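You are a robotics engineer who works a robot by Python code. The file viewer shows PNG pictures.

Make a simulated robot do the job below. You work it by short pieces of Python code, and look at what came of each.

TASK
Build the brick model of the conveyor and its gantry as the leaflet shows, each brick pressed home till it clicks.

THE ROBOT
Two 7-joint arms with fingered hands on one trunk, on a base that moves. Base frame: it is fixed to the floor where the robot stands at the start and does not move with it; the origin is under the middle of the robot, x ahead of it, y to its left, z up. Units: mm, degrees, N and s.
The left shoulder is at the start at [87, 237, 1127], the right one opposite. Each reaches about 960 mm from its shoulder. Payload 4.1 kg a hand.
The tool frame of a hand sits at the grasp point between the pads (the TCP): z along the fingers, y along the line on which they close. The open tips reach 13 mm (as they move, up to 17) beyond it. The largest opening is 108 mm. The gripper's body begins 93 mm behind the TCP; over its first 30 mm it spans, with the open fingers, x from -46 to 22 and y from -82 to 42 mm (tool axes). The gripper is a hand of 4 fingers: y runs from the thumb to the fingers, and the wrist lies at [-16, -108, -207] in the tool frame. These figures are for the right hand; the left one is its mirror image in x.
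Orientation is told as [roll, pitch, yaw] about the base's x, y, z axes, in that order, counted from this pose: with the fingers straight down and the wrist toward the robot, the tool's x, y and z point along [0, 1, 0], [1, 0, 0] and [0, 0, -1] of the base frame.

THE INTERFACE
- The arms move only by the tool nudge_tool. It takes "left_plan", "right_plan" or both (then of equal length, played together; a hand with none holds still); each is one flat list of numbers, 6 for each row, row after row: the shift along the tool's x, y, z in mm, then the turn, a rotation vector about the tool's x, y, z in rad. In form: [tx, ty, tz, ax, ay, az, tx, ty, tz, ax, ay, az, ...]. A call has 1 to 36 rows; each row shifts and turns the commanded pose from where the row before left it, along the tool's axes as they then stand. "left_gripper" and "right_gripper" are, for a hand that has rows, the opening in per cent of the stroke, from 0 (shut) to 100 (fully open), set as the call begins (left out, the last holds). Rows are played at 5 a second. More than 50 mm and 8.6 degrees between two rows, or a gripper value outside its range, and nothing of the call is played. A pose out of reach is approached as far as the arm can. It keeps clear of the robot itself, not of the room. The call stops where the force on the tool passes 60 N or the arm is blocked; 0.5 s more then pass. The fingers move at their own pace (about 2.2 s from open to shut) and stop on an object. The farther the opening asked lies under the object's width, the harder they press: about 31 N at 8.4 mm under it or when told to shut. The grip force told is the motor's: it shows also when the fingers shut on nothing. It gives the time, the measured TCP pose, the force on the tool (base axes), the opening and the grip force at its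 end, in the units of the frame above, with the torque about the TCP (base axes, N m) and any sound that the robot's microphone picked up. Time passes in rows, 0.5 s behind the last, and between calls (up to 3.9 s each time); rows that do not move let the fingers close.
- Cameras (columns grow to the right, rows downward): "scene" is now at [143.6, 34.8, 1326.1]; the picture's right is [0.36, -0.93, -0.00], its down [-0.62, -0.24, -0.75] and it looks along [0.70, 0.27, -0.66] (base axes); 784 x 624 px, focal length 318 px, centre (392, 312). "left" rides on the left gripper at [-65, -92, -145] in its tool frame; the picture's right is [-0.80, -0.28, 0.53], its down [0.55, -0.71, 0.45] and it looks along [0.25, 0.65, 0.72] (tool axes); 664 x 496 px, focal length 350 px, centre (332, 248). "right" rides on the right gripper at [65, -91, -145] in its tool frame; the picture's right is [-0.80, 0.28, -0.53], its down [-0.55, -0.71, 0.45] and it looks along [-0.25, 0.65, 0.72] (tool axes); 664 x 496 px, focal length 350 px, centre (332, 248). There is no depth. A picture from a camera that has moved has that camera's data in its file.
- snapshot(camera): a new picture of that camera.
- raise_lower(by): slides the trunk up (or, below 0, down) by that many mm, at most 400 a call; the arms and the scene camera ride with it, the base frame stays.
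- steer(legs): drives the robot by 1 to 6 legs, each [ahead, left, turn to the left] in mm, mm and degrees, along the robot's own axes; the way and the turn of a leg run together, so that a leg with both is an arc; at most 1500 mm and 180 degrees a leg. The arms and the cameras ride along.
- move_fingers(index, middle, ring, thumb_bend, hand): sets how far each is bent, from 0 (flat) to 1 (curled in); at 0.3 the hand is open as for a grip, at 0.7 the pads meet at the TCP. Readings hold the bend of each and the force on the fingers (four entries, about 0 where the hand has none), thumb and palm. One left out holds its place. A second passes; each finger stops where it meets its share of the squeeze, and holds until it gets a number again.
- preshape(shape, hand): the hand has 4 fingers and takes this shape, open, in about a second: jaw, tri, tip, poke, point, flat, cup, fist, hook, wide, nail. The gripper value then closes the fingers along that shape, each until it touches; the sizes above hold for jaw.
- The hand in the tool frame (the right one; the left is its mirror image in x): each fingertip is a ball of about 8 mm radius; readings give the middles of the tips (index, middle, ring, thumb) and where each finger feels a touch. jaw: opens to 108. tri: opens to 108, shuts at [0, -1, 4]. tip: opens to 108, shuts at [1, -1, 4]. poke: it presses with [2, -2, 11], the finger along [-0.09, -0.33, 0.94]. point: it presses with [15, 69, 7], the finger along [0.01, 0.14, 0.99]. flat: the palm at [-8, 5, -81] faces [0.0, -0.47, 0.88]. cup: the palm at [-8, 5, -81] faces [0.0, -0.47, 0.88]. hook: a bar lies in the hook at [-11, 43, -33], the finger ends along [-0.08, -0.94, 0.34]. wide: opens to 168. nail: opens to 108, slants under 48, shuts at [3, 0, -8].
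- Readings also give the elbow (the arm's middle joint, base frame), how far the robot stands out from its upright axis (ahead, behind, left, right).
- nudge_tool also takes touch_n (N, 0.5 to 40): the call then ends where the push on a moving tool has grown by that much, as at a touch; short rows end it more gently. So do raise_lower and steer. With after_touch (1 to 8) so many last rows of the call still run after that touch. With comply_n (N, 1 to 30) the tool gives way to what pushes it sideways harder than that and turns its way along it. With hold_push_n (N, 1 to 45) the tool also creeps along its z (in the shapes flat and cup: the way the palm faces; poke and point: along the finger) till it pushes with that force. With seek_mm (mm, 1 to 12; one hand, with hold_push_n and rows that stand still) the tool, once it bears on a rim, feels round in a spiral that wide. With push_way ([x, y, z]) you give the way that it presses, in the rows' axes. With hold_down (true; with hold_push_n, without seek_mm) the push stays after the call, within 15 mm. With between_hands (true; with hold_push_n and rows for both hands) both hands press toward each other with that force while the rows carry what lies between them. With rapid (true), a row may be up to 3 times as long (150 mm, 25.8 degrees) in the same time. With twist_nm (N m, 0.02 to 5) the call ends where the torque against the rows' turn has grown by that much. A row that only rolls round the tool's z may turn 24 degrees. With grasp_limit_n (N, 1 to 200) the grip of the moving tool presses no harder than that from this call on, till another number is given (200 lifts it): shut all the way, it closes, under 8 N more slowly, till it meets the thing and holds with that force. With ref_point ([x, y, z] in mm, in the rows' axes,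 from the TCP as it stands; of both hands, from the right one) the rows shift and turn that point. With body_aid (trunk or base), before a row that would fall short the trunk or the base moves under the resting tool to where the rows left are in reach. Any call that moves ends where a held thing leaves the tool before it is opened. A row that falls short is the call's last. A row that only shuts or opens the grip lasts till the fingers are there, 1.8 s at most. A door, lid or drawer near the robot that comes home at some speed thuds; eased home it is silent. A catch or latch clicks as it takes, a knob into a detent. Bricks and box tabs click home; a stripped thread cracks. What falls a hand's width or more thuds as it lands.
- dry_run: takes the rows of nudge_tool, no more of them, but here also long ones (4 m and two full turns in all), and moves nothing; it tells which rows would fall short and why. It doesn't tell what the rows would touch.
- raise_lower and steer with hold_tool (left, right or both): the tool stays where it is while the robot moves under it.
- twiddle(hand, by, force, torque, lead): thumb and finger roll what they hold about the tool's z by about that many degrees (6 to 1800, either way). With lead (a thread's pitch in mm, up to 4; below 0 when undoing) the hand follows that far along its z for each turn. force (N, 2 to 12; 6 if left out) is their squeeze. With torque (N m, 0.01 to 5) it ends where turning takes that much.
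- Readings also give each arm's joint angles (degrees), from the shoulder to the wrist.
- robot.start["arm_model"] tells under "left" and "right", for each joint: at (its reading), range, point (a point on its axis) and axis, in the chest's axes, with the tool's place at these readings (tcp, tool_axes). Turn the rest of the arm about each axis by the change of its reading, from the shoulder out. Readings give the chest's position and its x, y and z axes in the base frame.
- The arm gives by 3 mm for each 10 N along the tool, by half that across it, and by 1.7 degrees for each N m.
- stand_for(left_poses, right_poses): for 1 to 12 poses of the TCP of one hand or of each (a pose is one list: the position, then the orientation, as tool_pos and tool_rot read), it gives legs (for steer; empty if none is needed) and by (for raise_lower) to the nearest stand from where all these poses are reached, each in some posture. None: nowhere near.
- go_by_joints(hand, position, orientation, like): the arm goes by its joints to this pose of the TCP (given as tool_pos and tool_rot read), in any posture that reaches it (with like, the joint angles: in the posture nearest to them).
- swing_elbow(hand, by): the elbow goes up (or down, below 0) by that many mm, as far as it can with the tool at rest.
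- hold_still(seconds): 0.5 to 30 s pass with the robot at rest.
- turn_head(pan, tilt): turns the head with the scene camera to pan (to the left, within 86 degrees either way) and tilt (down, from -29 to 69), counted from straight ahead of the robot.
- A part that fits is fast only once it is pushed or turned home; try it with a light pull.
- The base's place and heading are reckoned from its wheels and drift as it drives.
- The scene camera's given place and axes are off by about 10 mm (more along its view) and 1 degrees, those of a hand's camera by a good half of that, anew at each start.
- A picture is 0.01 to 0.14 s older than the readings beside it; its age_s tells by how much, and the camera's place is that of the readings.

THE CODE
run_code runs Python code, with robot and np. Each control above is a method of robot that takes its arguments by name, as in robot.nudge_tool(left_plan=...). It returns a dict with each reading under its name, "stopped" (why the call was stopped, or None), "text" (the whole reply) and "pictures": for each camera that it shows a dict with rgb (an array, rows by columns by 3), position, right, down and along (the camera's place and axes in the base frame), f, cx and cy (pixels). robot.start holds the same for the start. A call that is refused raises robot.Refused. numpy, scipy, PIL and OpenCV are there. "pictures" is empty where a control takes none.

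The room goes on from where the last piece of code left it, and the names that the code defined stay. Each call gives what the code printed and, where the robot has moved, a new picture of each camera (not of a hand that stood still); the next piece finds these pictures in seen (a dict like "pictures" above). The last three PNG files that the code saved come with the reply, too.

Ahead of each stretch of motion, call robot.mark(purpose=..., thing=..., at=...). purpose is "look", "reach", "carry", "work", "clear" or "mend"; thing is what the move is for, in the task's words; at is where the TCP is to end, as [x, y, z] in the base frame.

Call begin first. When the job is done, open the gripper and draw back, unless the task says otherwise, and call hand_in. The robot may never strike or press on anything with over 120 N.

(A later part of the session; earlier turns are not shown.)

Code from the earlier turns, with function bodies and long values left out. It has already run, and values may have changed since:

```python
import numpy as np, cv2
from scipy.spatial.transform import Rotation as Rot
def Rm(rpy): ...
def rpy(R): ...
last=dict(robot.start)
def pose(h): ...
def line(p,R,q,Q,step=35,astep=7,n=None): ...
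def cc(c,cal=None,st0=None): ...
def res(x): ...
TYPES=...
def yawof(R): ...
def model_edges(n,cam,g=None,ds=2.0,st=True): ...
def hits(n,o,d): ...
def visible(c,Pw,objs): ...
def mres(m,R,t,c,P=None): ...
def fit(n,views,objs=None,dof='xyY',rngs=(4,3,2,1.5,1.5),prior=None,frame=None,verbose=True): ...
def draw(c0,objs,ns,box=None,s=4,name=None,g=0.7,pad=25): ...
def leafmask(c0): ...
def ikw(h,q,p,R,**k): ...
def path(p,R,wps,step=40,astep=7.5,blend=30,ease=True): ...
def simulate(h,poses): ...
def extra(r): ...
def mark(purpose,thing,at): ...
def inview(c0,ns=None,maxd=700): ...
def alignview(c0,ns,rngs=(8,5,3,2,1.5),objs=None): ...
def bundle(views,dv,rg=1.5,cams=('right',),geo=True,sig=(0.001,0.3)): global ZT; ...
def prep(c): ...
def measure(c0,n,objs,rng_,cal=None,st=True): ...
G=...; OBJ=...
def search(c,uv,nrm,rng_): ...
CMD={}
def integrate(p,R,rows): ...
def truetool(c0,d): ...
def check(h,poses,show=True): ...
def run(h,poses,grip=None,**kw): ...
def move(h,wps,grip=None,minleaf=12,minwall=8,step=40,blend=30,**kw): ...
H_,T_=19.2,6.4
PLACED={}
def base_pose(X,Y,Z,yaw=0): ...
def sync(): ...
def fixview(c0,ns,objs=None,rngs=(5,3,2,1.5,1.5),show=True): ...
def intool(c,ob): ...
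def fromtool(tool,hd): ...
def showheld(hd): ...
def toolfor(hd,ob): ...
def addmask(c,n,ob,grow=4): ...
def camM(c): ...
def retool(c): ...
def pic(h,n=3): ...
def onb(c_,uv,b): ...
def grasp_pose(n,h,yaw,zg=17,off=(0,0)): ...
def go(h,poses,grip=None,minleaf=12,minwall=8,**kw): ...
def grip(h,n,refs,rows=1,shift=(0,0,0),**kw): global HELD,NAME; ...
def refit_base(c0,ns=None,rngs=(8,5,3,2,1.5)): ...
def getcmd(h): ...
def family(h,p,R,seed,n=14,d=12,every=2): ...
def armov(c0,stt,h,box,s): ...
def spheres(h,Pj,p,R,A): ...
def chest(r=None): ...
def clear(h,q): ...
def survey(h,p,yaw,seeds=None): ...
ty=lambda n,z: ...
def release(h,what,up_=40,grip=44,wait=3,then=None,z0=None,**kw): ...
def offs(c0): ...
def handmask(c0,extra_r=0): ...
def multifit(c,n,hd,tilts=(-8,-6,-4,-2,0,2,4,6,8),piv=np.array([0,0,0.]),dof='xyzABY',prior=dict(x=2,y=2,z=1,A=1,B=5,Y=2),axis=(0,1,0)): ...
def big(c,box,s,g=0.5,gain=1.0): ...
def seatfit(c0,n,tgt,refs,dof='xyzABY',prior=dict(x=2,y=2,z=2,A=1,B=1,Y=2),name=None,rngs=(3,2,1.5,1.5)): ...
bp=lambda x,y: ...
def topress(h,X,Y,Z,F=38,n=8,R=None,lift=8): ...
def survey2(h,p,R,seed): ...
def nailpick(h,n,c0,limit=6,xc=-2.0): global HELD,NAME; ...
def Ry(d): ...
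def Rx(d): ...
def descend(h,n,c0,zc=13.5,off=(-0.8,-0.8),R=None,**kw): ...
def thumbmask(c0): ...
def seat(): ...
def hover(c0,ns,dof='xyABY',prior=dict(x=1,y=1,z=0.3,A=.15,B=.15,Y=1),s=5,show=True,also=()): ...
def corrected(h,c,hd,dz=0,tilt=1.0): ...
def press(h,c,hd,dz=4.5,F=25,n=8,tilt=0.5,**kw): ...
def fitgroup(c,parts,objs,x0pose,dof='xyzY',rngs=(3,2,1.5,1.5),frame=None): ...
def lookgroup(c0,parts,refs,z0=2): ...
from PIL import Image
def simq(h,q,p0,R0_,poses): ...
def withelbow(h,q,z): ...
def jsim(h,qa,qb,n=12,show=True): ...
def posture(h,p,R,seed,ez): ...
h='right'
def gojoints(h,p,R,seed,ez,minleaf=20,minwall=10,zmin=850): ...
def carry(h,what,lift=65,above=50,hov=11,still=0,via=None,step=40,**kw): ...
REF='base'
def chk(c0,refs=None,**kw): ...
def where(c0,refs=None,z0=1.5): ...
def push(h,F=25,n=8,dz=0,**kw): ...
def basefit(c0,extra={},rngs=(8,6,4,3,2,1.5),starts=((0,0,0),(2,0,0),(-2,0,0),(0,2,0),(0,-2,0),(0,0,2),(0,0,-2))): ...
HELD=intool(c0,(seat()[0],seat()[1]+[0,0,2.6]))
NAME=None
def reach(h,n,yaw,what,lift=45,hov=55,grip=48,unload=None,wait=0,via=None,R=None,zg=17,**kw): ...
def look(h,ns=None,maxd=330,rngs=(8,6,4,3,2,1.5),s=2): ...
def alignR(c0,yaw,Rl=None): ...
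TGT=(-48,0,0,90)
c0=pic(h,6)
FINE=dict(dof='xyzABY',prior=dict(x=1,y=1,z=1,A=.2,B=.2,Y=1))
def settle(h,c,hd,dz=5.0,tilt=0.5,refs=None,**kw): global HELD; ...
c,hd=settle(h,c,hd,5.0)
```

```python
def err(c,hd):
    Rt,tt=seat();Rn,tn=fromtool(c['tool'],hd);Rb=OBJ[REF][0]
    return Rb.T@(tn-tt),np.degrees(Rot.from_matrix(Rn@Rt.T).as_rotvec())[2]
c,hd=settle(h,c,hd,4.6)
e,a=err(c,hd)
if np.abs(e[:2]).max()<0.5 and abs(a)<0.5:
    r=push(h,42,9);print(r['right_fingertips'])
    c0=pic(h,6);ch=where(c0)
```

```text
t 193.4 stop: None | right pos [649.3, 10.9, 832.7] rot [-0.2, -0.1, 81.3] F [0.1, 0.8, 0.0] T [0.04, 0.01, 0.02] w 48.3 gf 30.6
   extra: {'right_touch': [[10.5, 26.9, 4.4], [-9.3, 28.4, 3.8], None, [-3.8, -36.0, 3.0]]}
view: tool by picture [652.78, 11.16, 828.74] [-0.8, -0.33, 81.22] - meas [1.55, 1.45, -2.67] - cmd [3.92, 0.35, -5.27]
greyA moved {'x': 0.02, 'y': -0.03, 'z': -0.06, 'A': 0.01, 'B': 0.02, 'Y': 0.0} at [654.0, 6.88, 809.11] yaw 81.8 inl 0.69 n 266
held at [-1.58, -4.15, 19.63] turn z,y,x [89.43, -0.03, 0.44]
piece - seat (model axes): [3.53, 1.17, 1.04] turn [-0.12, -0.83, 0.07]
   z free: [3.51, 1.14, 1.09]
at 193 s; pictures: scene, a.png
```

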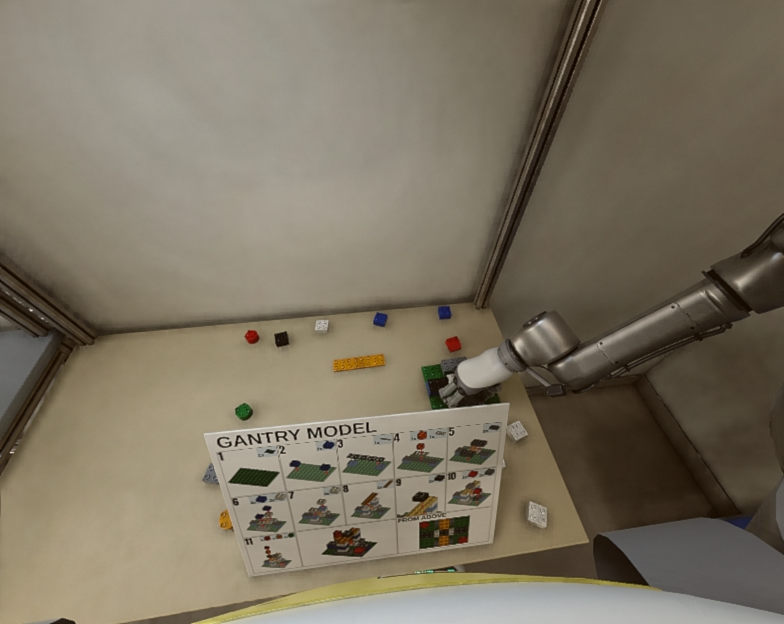

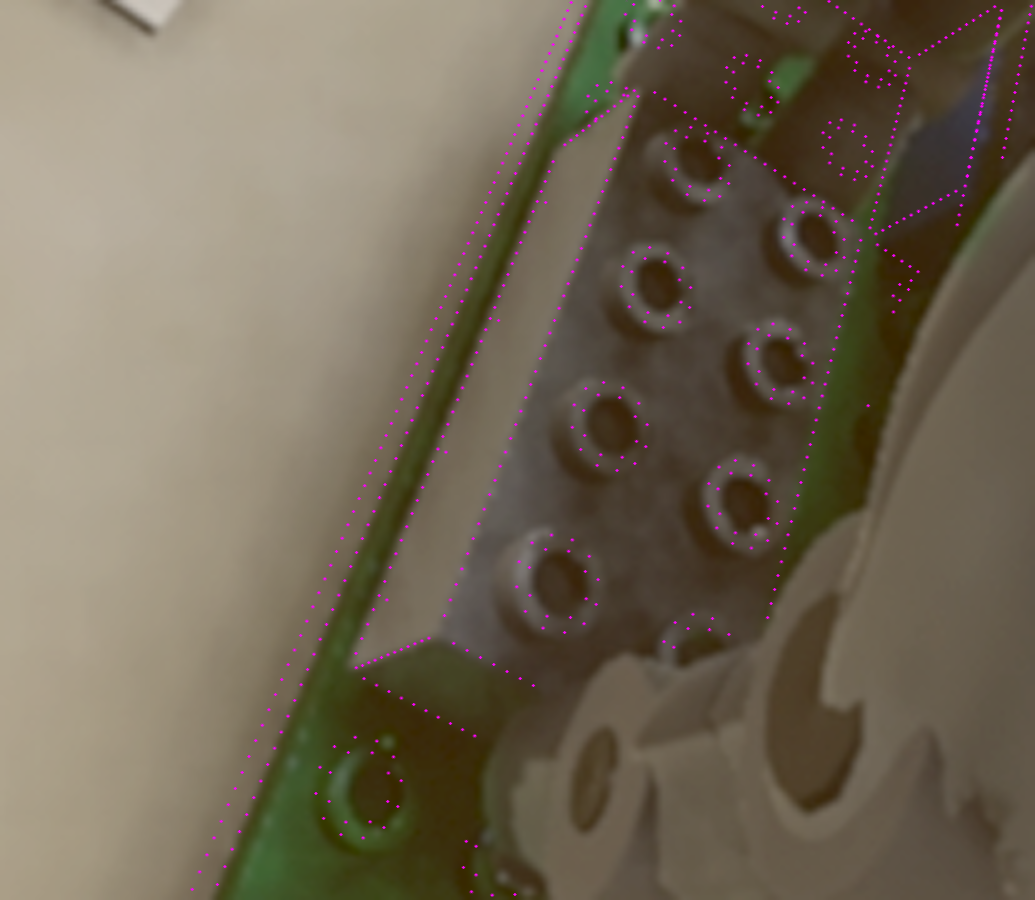

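```python
_fixview0=globals().get('_fixview0',fixview)
def withtool(c0,p,R):
    c=dict(c0);p0,R0_=c0['tool'];Q=R@R0_.T
    c.update(position=p+Q@(c0['position']-p0),right=Q@c0['right'],down=Q@c0['down'],along=Q@c0['along'],tool=(p,R));return c
def score(c,ns,objs):
    cc_=cc(c);ms=[m for m in(measure(c,n,objs,1.5) for n in ns) if m is not None and len(m['w'])]
    rr=np.concatenate([mres(m,*objs[m['n']],cc_)/m['w'] for m in ms]);return np.exp(-(rr/0.5)**2).sum()/sum(m['nvis'] for m in ms)
def fixview(c0,ns,objs=None,rngs=(5,3,2,1.5,1.5),show=True):
    objs=objs or OBJ;best=None;pt,Rt=c0['tool'];pm,Rm_=c0['meas'];pc,Rc=c0['cmd'];starts=[(pt,Rt),(pm,Rm_),((pt+pm)/2,Rt)]
    if np.linalg.norm(pc-pm)<5:starts+=[(np.r_[pc[:2],(pt[2]+pm[2])/2],Rc),(pc,Rc)]
    res=[]
    for p,R in starts:
        c1=withtool(c0,p,R);o=dict(objs)
        if NAME in o and NAME not in OBJ and np.linalg.norm(intool(c0,o[NAME])[1]-HELD[1])<1e-3:o[NAME]=fromtool((p,R),HELD)
        c=_fixview0(c1,ns,objs=o,rngs=rngs,show=False);q=score(c,ns,o);res.append(round(q,2))
        if best is None or q>best[0]:best=(q,c)
    c=best[1];p,R=c['tool']
    if show:print('view',res,p.round(2).tolist(),rpy(R).round(2).tolist(),'- meas',(p-pm).round(2).tolist(),'- cmd',(p-pc).round(2).tolist())
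    return c
import time;t0=time.time()
c0=pic(h,6);c,hd=chk(c0,**FINE);print(time.time()-t0)
```

```text
view [np.float64(0.38), np.float64(0.56), np.float64(0.56), np.float64(0.56), np.float64(0.57)] [649.78, 10.56, 832.41] [-0.22, -0.19, 81.24] - meas [0.48, -0.34, -0.29] - cmd [0.92, -0.25, -1.6]
greyA moved {'x': 0.02, 'y': -0.04, 'z': -0.04, 'A': 0.01, 'B': 0.02, 'Y': 0.01} at [650.8, 6.27, 812.76] yaw 81.8 inl 0.69 n 270
held at [-1.58, -4.15, 19.65] turn z,y,x [89.44, -0.03, 0.44]
piece - seat (model axes): [0.45, 0.09, 4.68] turn [-0.26, -0.24, 0.08]
   z free: [0.43, 0.06, 4.74]
10.015392065048218
at 193 s; pictures: a.png
```

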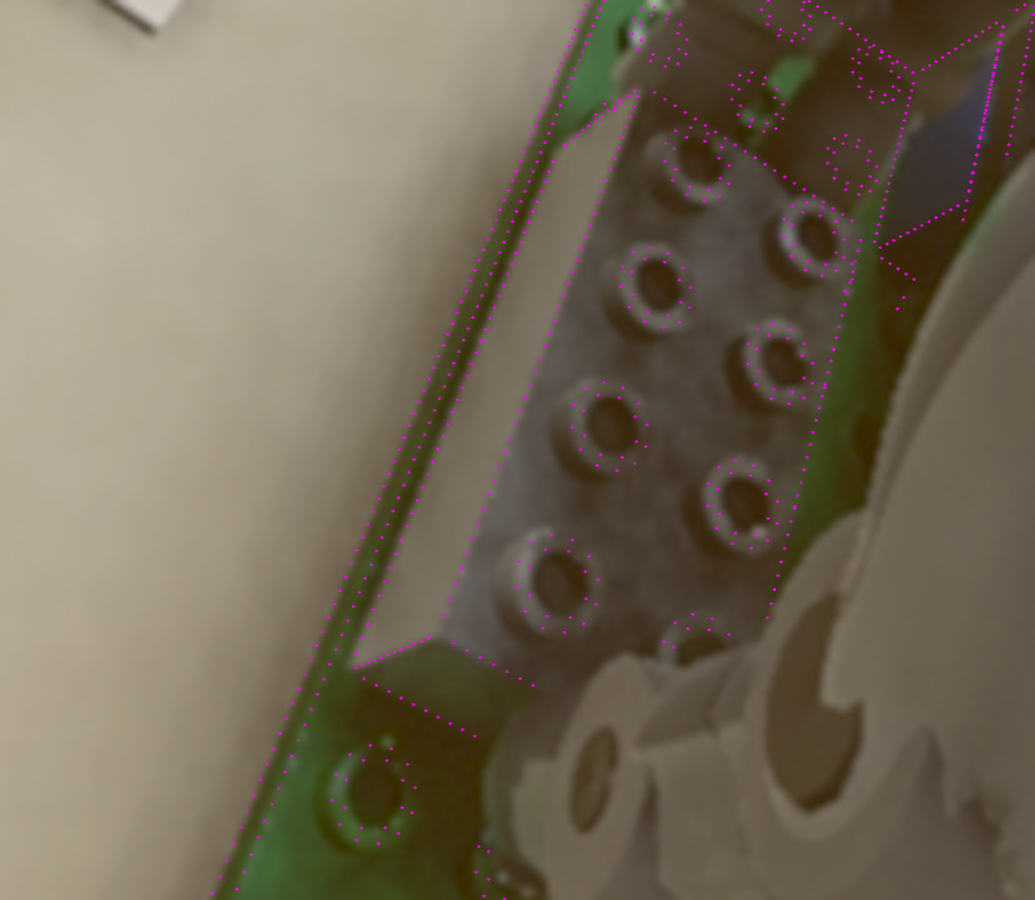

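```python
p,R=CMD[h];CMD0=CMD[h]
def push(h,F=25,n=8,d=(0,0,0),**kw):
    p,R=CMD[h];last.pop('heard',None)
    r=run(h,[(p+np.array(d,float),R)]*n,hold_push_n=F,push_way=[float(x) for x in R.T@np.array([0,0,-1.])],**kw);CMD[h]=getcmd(h);print('HEARD',r.get('heard'),'cmd moved',(CMD[h][0]-p).round(1));return r
r=push(h,42,9,d=(-0.5,0,0));print(r['right_fingertips'])
c0=pic(h,6);ch=where(c0)
```

```text
t 195.7 stop: None | right pos [650.4, 15.4, 822.4] rot [-0.5, -0.4, 81.1] F [-3.0, -4.7, 41.0] T [0.05, 0.02, -0.12] w 50.6 gf 30.6
   extra: {'left_mean force': [-0.08, -0.02, -0.02], 'right_mean force': [-2.08, -3.14, 32.77], 'right_touch': [[9.8, 26.8, 7.3], [-9.1, 23.8, 2.3], None, [-5.1, -38.9, 2.3]], 'heard': 'click'}
HEARD click cmd moved [  0.8  -0.1 -27. ]
[[9.5, 28.5, 3.6], [-9.4, 29.2, 1.9], [-27.1, -4.7, -71.1], [-5.0, -43.8, 3.1]]
view [np.float64(0.37), np.float64(0.52), np.float64(0.37)] [649.5, 13.66, 822.62] [-0.44, -0.51, 81.21] - meas [-0.9, -1.74, 0.22] - cmd [-0.12, 2.91, 15.62]
   z [0.26] cost 0.022
   xyzY [0.3, 0.37, -0.41, 0.13] cost 0.023
   zAB [0.2, -0.21, 0.06] cost 0.022
at 196 s; pictures: scene, right, a.png
```

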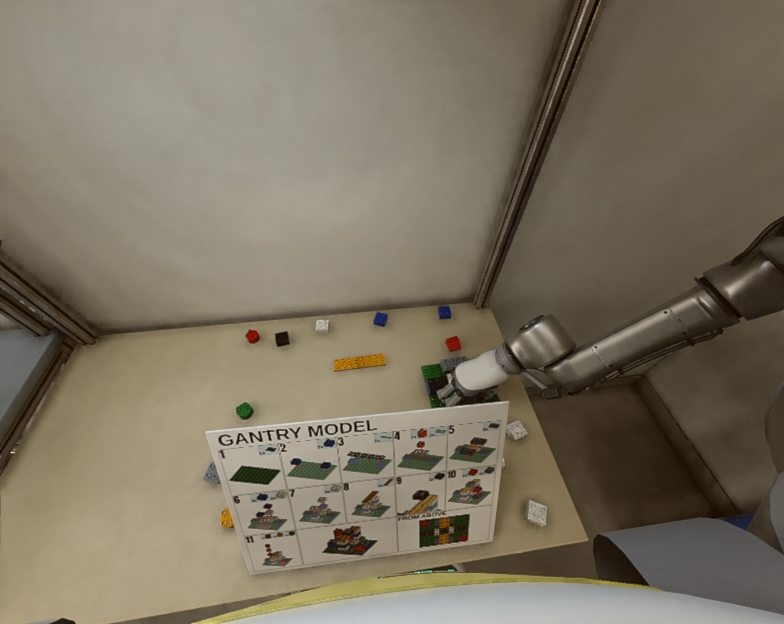

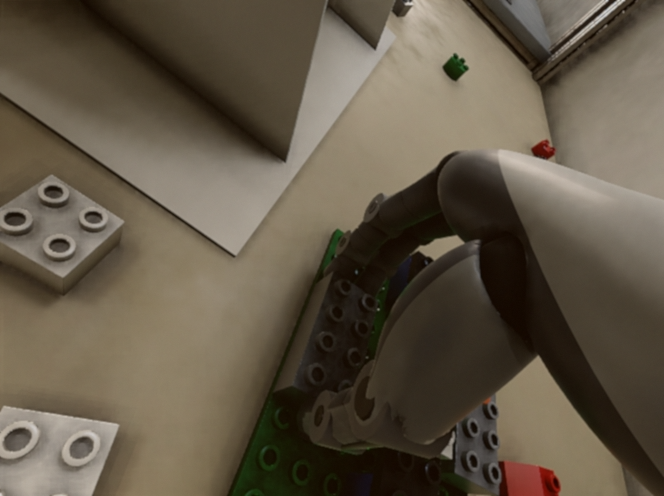

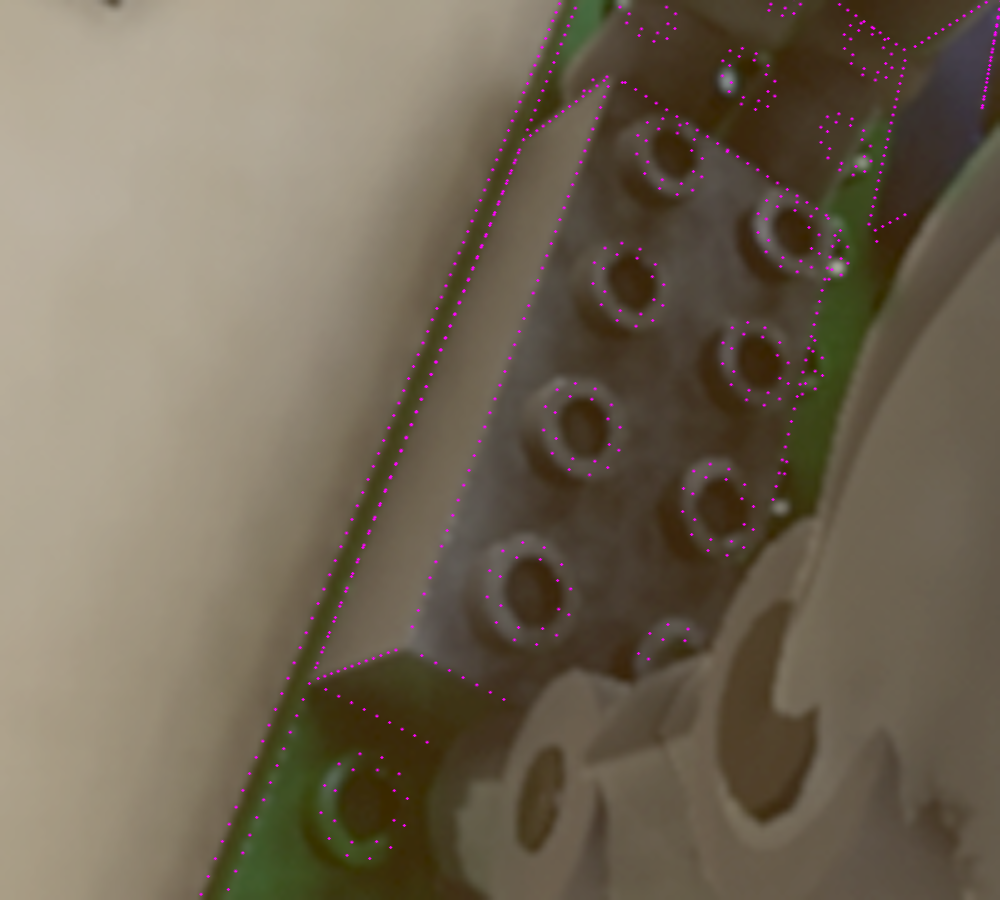

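```python
PLACED['greyA']=TGT;sync();NAME=None
def letgo_reach(h,prev,n,yaw,what,grip=48,lift=45,hov=50,wait=3,via=None,R=None,zu=None,**kw):
    """open where it is, unloading; then lift and flow on to the next piece"""
    p0,R0_=CMD[h];pm=pose(h)[0];q=np.r_[p0[:2],max(p0[2],pm[2]+2.5) if zu is None else zu]
    mark('clear',prev,q+[0,0,lift])
    go(h,[(q,R0_)]*wait+path(q,R0_,[(q+[0,0,lift*0.6],R0_)],step=30,ease=False),grip=grip,**kw)
    q=CMD[h][0];p,Rg=grasp_pose(n,h,yaw);Rg=Rg if R is None else R;mark('reach',what,p)
    return go(h,path(q,R0_,[(q+[0,0,lift*0.4],R0_)]+(via or [])+[(p+[0,0,hov],Rg)],blend=25),grip=48,**kw)
r=reach(h,'whiteC',94.7,'white 2x2 brick',lift=50,hov=50,grip=68,unload=825,wait=3)
c0=look(h)
```

```text
rows 9 ik True leaf 86 (row 0, part 21) wall 239 end elbow [ 466. -293. 1367.] q [  80.   78. -146.  116.  -11.   20.   34.] | short: None
t 198.0 stop: None | right pos [561.2, -66.9, 869.0] rot [-0.2, -0.2, 94.7] F [0.9, 0.1, 0.2] T [-0.01, 0.03, 0.0] w 70.8 gf 0.1
   real clear [ 90.  18. 292.] elbow [471.0, -293.8, 1370.4] q [80.8, 78.3, -147.5, 117.3, -8.6, 19.4, 30.4]
whiteA moved {'x': 0.1, 'y': -0.56, 'Y': -0.4} at [418.61, -21.33, 801.77] yaw -38.4 inl 0.75 n 194
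whiteB moved {'x': 0.35, 'y': -1.68, 'Y': -0.05} at [525.46, 5.13, 801.77] yaw -10.7 inl 0.72 n 183
whiteC moved {'x': 0.38, 'y': -1.72, 'Y': -0.09} at [562.44, -68.76, 801.77] yaw 4.6 inl 0.72 n 199
at 198 s; pictures: scene, right, b.png
```

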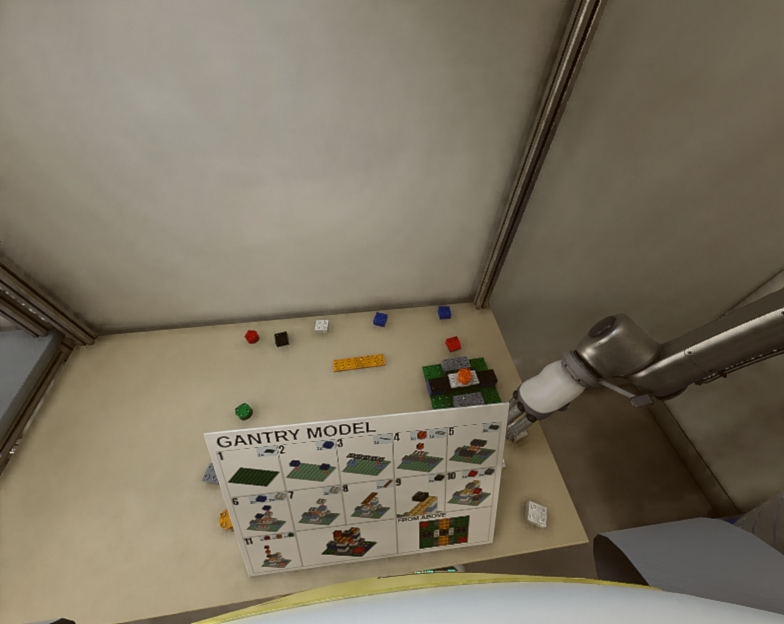

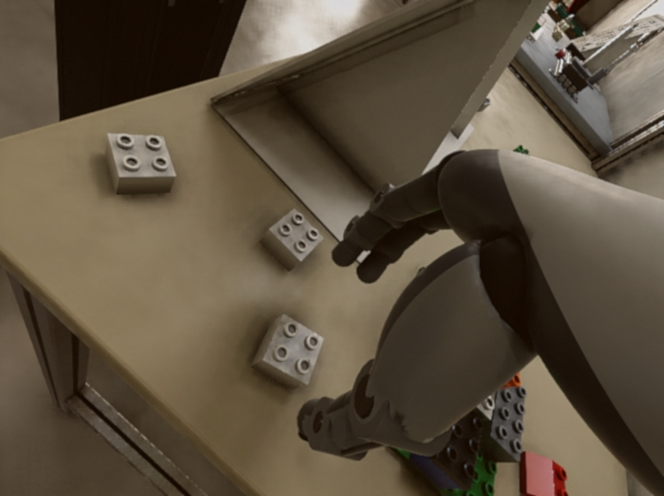

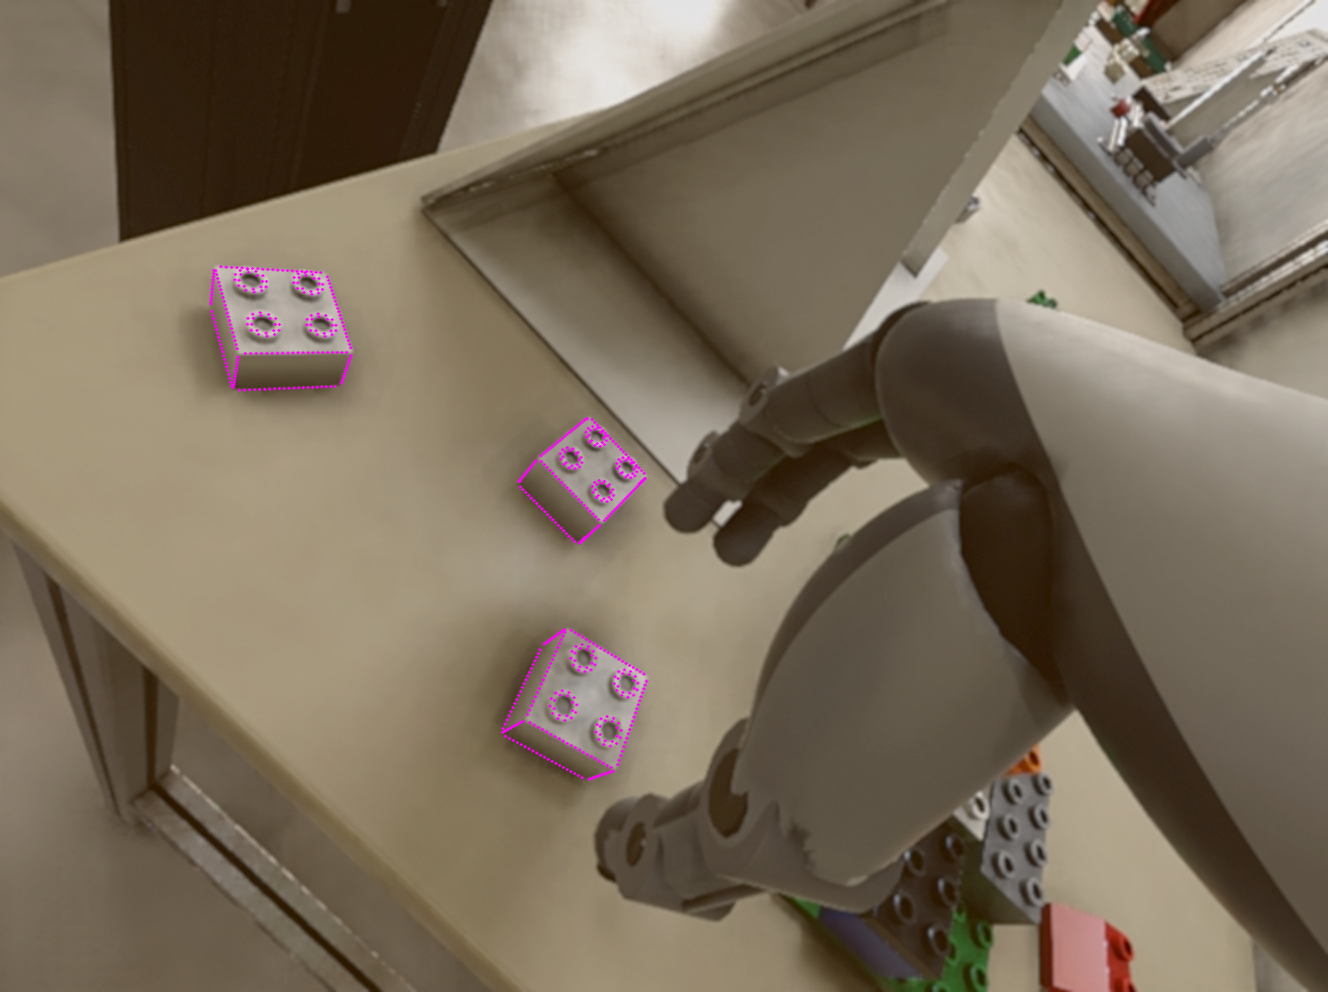

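```python
def handpts(h,w=None,tips=None):
    s=1 if h=='right' else -1;tp=np.array(last[h+'_fingertips'],float) if tips is None else tips;P=[];rr=[]
    if w is not None:
        tp=np.array([[9*s,w/2+8,4],[-9.5*s,w/2+8,4],[-27*s,-6,-65],[(-1-w*0.05)*s,-w/2-8,3]])
    def caps(chain):
        for (a,ra),(b,rb) in zip(chain[:-1],chain[1:]):
            for t in np.linspace(0,1,4):P.append(np.array(a)*(1-t)+np.array(b)*t);rr.append(ra*(1-t)+rb*t)
    for i in range(3):
        x,y,z=tp[i]
        if z>-25:caps([((x,y,z),8),((x+s*1,y*.8+12,z-16),9.5),((x+s*2,y*.5+22,z-40),11),((x+s*2,22,-75),14)])
        else:caps([((x,y,z),8),((x,20,-50),10),((x,35,-65),11)])
    x,y,z=tp[3];caps([((x,y,z),9),((x,y*.8-12,z-14),12),((x-s*3,y*.5-27,z-38),16),((-14*s,-45,-90),28)])
    return np.array(P),np.array(rr)
def boxd(P,n,ob):
    R,t=ob;nx,ny,hk,kind=TYPES[n];L=(P-t)@R;hh=G[hk]+4.4
    dz=np.maximum(np.maximum(L[:,2]-hh,-L[:,2]),0)
    if kind=='round':dr=np.maximum(np.hypot(L[:,0],L[:,1])-16,0)
    else:dr=np.hypot(np.maximum(np.abs(L[:,0])-nx*8,0),np.maximum(np.abs(L[:,1])-ny*8,0))
    return np.hypot(dr,dz)
def sweep(h,poses,w=None,skip=(),held=True,start=None):
    P,rr=handpts(h,w)
    if held and NAME and NAME not in OBJ:
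        nx,ny,hk,kind=TYPES[NAME];Q=np.array([[x,y,0] for x in np.linspace(-nx*8,nx*8,nx+1) for y in np.linspace(-ny*8,ny*8,ny+1)])
        if kind=='round':Q=Q*np.minimum(1,16/np.maximum(np.linalg.norm(Q,axis=1),1))[:,None]
        P=np.vstack([P,Q@HELD[0].T+HELD[1]]);rr=np.r_[rr,np.zeros(len(Q))]
    out=[];p0,R0_=start or CMD[h]
    for p,R in poses:
        b=(999,None)
        for pp,RR in line(p0,R0_,p,R,n=4):
            W=P@RR.T+pp
            for n in OBJ:
                if n in skip or np.linalg.norm(OBJ[n][1]-pp)>260:continue
                d=(boxd(W,n,OBJ[n])-rr).min()
                if d<b[0]:b=(d,n)
        out.append('%.0f %s'%b);p0,R0_=p,R
    print('   sweep:',' | '.join(out));return [float(x.split()[0]) for x in out]
def carry(h,what,lift=65,above=50,hov=11,still=0,via=None,step=40,minobj=4,dry=False,**kw):
    p0,R0_=CMD[h];pp,Rp=toolfor(HELD,seat())
    wps=[(np.r_[p0[:2],p0[2]+lift],R0_)]+(via or [])+[(pp+[0,0,above],Rp),(pp+[0,0,hov],Rp)]
    print('target',pp.round(1),rpy(Rp).round(1));poses=[(p0,R0_)]*still+path(p0,R0_,wps,step=step,blend=25)
    d=sweep(h,poses)
    if dry:return check(h,poses)
    if min(d)<minobj:raise Exception('not moved: piece clearance')
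    mark('carry',what,pp);return go(h,poses,**kw)
def seatyaw(h,toolyaw):
    """multiple of 90 for the held piece that brings the tool nearest to this yaw"""
    y=yawof(Rm([0,0,toolyaw])@HELD[0])-yawof(OBJ[REF][0]);return (round(y/90)*90+180)%360-180
def hoverlook(h,refs=None):
    c0=pic(h,6);basefit(c0,extra={NAME:fromtool(c0['tool'],HELD)});refit_base(c0,rngs=(3,2,1.5,1.5));return chk(c0,refs,**FINE)
r=descend(h,'whiteC',c0,zc=15,off=(-0.8,-0.8),R=alignR(c0,94.6),grip=45)
c=grip(h,'whiteC',None,rows=2)
print(last['right_finger forces'])
TGT=(48,0,H_,seatyaw(h,81));print(TGT)
r=carry(h,'white 2x2 brick',lift=70,above=52,hov=11)
c,hd=hoverlook(h)
```

```text
rows 5 ik True leaf 92 (row 0, part 18) wall 286 end elbow [ 499. -285. 1335.] q [  76.   72. -148.  115.   10.   16.   13.] | short: None
t 199.5 stop: None | right pos [560.4, -68.7, 820.7] rot [0.0, -0.2, 94.7] F [0.0, 0.0, -0.3] T [-0.03, 0.04, 0.0] w 47.7 gf 0.0
   real clear [107.  18. 293.] elbow [465.3, -299.0, 1319.8] q [67.4, 76.0, -135.8, 110.5, -13.8, 19.8, 33.9]
t 201.4 stop: None | right pos [560.3, -68.5, 820.4] rot [0.0, -0.2, 94.5] F [-0.9, -0.2, -0.9] T [-0.05, -0.01, -0.02] w 21.8 gf 31.2
   extra: {'left_mean force': [0.02, 0.14, 0.03], 'right_mean force': [0.01, -0.02, -0.27], 'right_touch': [[8.9, 14.8, 3.8], [-8.0, 15.4, 2.9], None, [-0.6, -16.3, 3.1]]}
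whiteC moved {'x': -0.76, 'y': 2.22, 'Y': 0.12} at [561.68, -66.55, 801.77] yaw 4.8 inl 0.72 n 98
held at [-2.39, 0.66, 18.9] turn z,y,x [179.83, 0.04, 0.26]
[14.9, 15.8, 0.0, 0.0, 30.8, 0.1]
(48, 0, 19.2, 0)
target [742.9  -8.  846.2] [-0.  -0.3 81.5]
   sweep: 21 whiteB | 32 whiteB | 52 whiteB | 43 greyA | 18 orange | 13 orange | 14 orange | 10 orange | 7 greyB
rows 9 ik True leaf 87 (row 2, part 18) wall 147 end elbow [ 569. -245. 1324.] q [  78.   61. -131.   99.   -1.   20.   52.] | short: None
t 203.7 stop: None | right pos [743.7, -8.0, 857.0] rot [0.2, -0.2, 81.8] F [0.8, -0.3, 0.6] T [0.01, 0.03, 0.0] w 21.9 gf 31.1
   extra: {'right_touch': [[9.6, 15.8, 3.1], [-8.6, 14.4, 4.2], None, [-0.7, -16.4, 2.3]]}
   real clear [155.  19. 152.] elbow [544.9, -260.6, 1300.2] q [70.3, 63.7, -118.6, 95.6, -22.8, 24.7, 69.8]
basefit inl 0.61 [0.84, -1.82, 0.12]
base moved [0.27, -0.27, 0.0] turn 0.05 now [698.9  -2.8 801.8] -8.11
view [np.float64(0.45), np.float64(0.45), np.float64(0.45), np.float64(0.45), np.float64(0.45)] [743.55, -7.8, 857.36] [-0.18, -0.4, 81.75] - meas [-0.15, 0.2, 0.36] - cmd [0.7, 0.16, 0.19]
whiteC moved {'x': 0.17, 'y': -0.28, 'z': -0.31, 'A': 0.02, 'B': -1.32, 'Y': 0.09} at [746.1, -7.67, 838.78] yaw -8.2 inl 0.66 n 156
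held at [-2.45, 0.37, 18.59] turn z,y,x [179.92, -1.28, 0.29]
piece - seat (model axes): [-0.62, 1.8, 11.51] turn [0.11, -1.46, -0.06]
   z free: [-0.72, 1.65, 11.73]
at 204 s; pictures: scene, right, b.png, a.png
```

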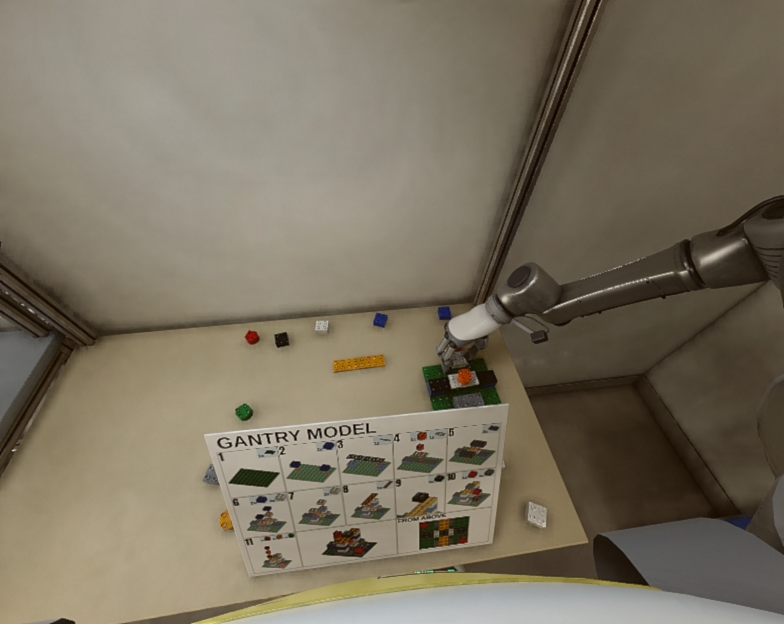

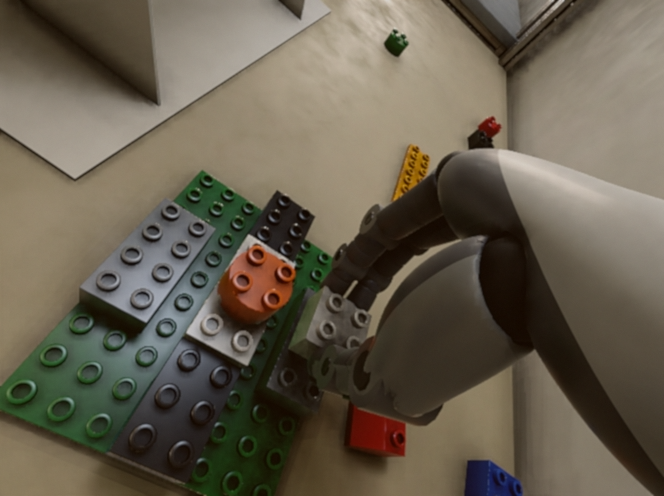

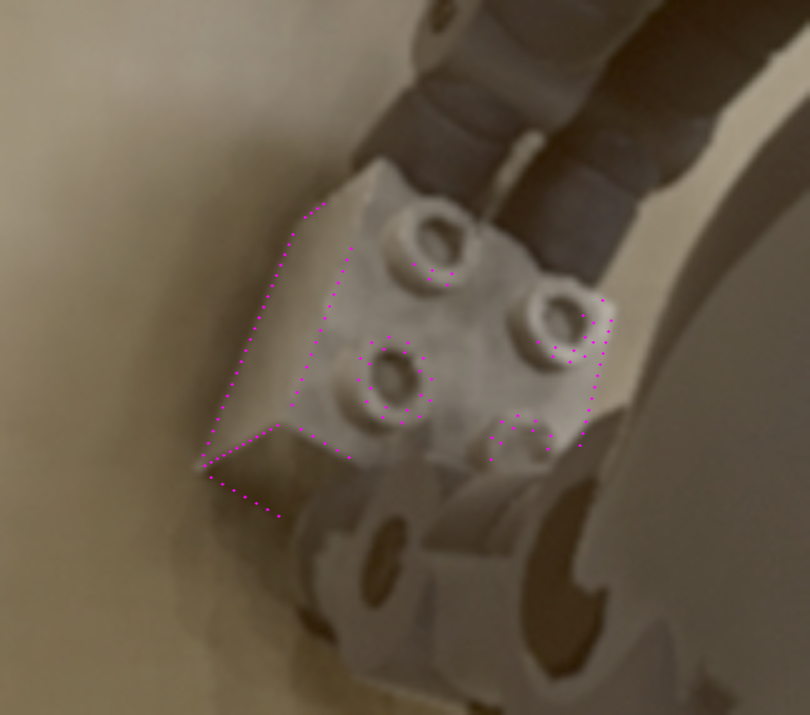

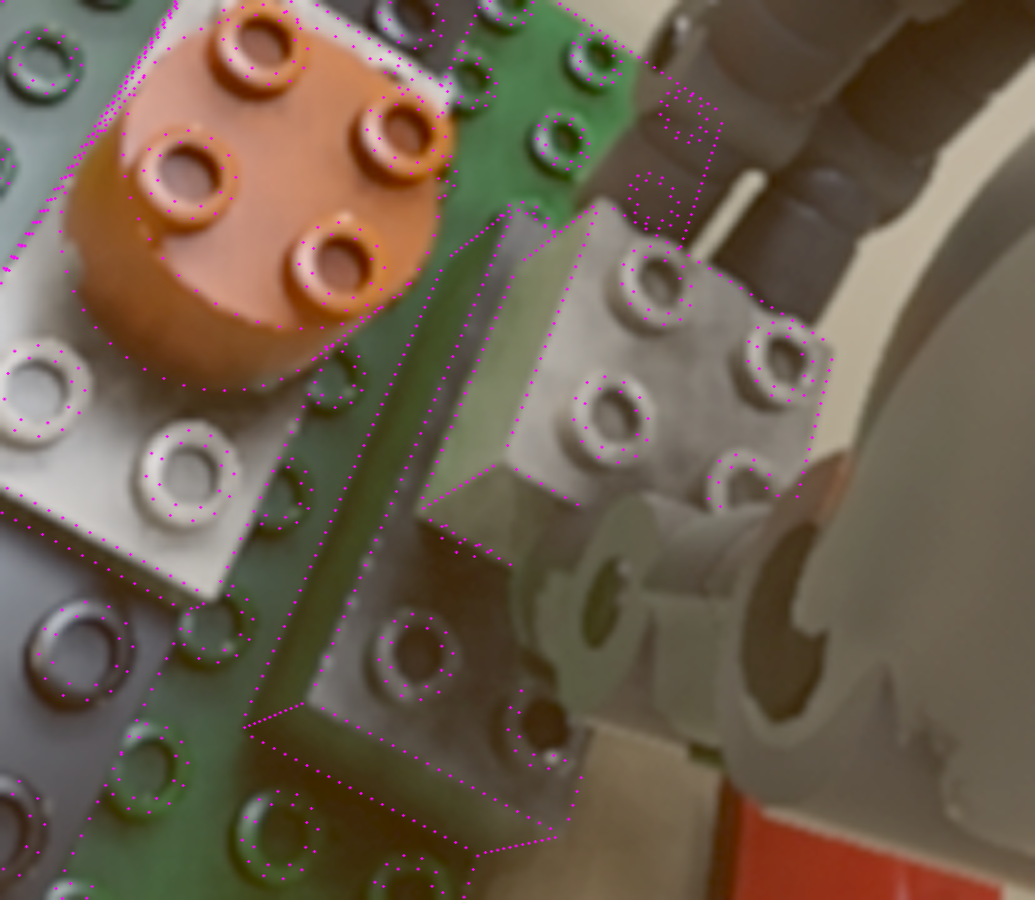

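```python
def seatit(h,c,hd,what,F=26,n=7,refs=None,tol=0.5,tries=2,dz=(5.2,4.7)):
    mark('work',what,toolfor(hd,seat())[0])
    for k in range(tries):
        c,hd=settle(h,c,hd,dz[min(k,1)],refs=refs);e,a=err(c,hd)
        if np.abs(e[:2]).max()<tol and abs(a)<1.0 and 3<e[2]<7.5:
            r=push(h,F,n,d=-(OBJ[REF][0]@np.r_[e[:2],0]));c0=pic(h,6);where(c0,refs);return r.get('heard'),c,hd
        if np.abs(e[:2]).max()>2.5 or not 3<e[2]<8:break
    print('NOT PRESSED');return None,c,hd
ok,c,hd=seatit(h,c,hd,'white 2x2 brick')
```

```text
t 204.4 stop: None | right pos [741.2, -9.2, 851.6] rot [0.6, -0.3, 81.8] F [-0.3, -1.1, 0.5] T [0.0, 0.01, 0.02] w 21.9 gf 30.4
   extra: {'right_touch': [[8.8, 14.6, 4.0], [-7.8, 15.4, 4.3], None, [-1.0, -16.4, 2.8]]}
view [np.float64(0.45), np.float64(0.21), np.float64(0.45), np.float64(0.45), np.float64(0.45)] [743.97, -9.59, 851.6] [0.44, -0.45, 81.76] - meas [2.77, -0.39, 0.0] - cmd [0.52, 0.26, 0.71]
whiteC moved {'x': 0.03, 'y': -0.06, 'z': -0.1, 'A': 0.02, 'B': -0.0, 'Y': 0.03} at [746.29, -9.47, 833.1] yaw -8.2 inl 0.68 n 157
held at [-2.42, 0.31, 18.49] turn z,y,x [179.95, -1.28, 0.31]
piece - seat (model axes): [-0.18, 0.04, 5.82] turn [0.13, -0.85, -0.08]
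   z free: [-0.22, -0.02, 5.92]
t 206.3 stop: None | right pos [744.8, -8.6, 847.7] rot [0.5, -0.4, 81.7] F [-4.2, -3.2, 25.7] T [-0.06, 0.02, -0.02] w 23.2 gf 30.5
   extra: {'left_mean force': [-0.05, 0.03, 0.06], 'right_mean force': [-3.54, -3.57, 22.73], 'right_touch': [[9.7, 14.2, 3.6], [-8.5, 13.8, 3.4], None, [-1.5, -17.9, 3.3]]}
HEARD None cmd moved [  0.2   0.5 -13.9]
view [np.float64(0.45), np.float64(0.45), np.float64(0.45)] [744.6, -8.32, 847.04] [0.2, -0.46, 81.74] - meas [-0.2, 0.28, -0.66] - cmd [0.97, 0.99, 10.04]
   z [2.51] cost 0.049
   xyzY [-0.63, -0.88, 4.07, 1.06] cost 0.031
   zAB [2.91, 0.88, -0.66] cost 0.044
at 206 s; pictures: scene, right, a.png
```

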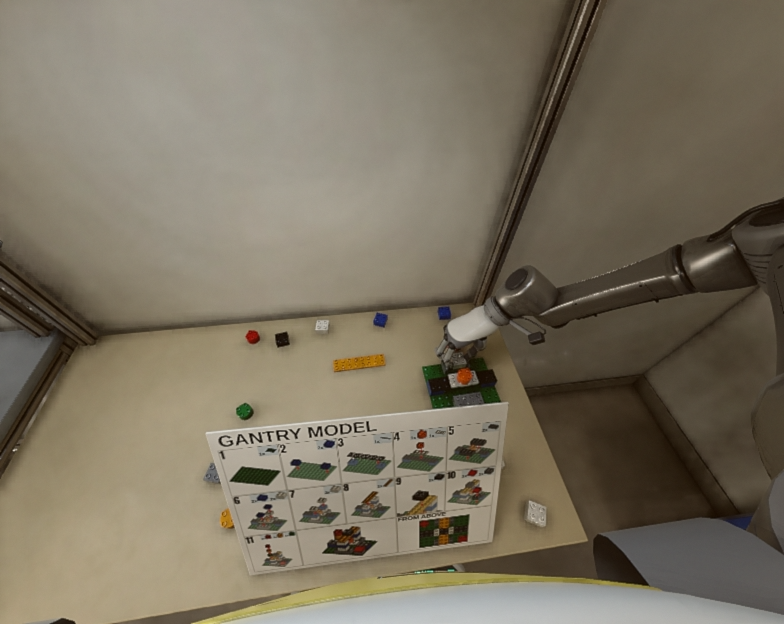

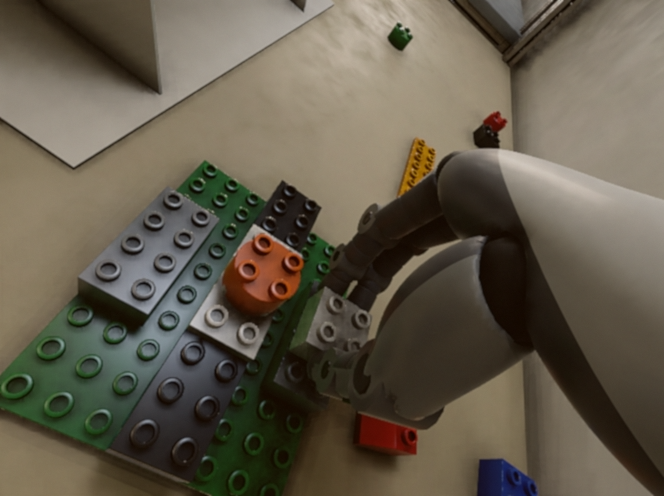

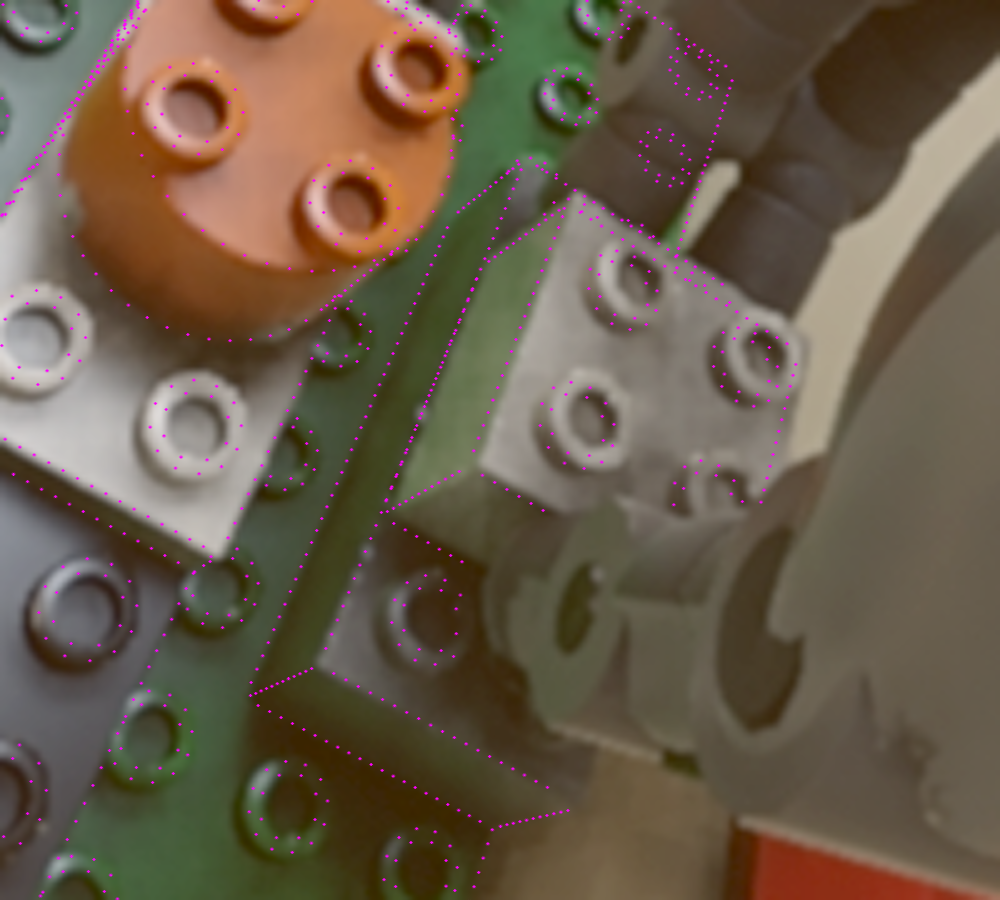

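```python
c0=pic(h,10);Rt,tt=seat();o=dict(OBJ);o[NAME]=(Rt,tt+[0,0,3.5])
refs=['base']+list(PLACED)
c=fixview(c0,refs,objs=o);ch=dict(c);ch['mask']=thumbmask(c0)
for n in PLACED:
    o2=dict(o)
    try:
        x=fitgroup(c,[(n,0,0)],o2,OBJ[n],dof='xyY',rngs=(3,2,1.5));x2=fitgroup(c,[(n,0,0)],dict(o),OBJ[n],dof='z',rngs=(3,2,1.5));print(n,x[0].round(2),'%.3f'%(x[1]/x[2]),x[2],'| z',x2[0].round(2),'%.3f'%(x2[1]/x2[2]))
    except Exception as e:print(n,'-')
for z in (0,1.5,2.6,3.4,4.4):
    o2=dict(o);x=fitgroup(ch,[(NAME,0,0)],o2,(Rt,tt+[0,0,z]),dof='xyY',rngs=(3,2,1.5,1.5));print(z,x[0].round(2),'%.4f'%(x[1]/x[2]),x[2])
    if z==3.4:draw(ch,o2,[NAME,'greyB'],box=(265,265,395,420),s=7,name='a.png',g=0.6)
Image.fromarray(big(c0,(265,265,395,420),7,g=0.5,gain=1.3)).save('b.png')
print(showheld(intool(c,o2[NAME])))
```

```text
view [np.float64(0.45), np.float64(0.45), np.float64(0.45)] [744.59, -8.33, 847.05] [0.19, -0.46, 81.74] - meas [-0.21, 0.27, -0.65] - cmd [0.96, 0.99, 10.05]
blue3 [ 0.5 -9.8  2.7] 0.028 33 | z [-2.5] 0.059
blue4 [-0.  -0.   0.2] 0.041 94 | z [0.9] 0.041
kplate [ 0.2 -0.   0.1] 0.036 486 | z [0.] 0.043
wplate [-0.  -0.   0.1] 0.029 183 | z [-0.1] 0.030
orange [0.1 0.  0. ] 0.039 156 | z [0.1] 0.040
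greyB [ 0.2 -0.2 -0.7] 0.031 107 | z [-0.1] 0.032
greyA [-0.1  0.   0. ] 0.033 312 | z [0.1] 0.035
0 [0.8 1.6 1.6] 0.0471 158
1.5 [0.3 0.7 1.4] 0.0406 159
2.6 [-0.1  0.   1.2] 0.0352 158
3.4 [-0.4 -0.5  1.1] 0.0330 158
4.4 [-0.8 -1.1  1. ] 0.0309 156
held at [-1.31, -2.13, 15.36] turn z,y,x [178.85, -0.19, 0.46]
None
at 206 s; pictures: a.png, b.png
```

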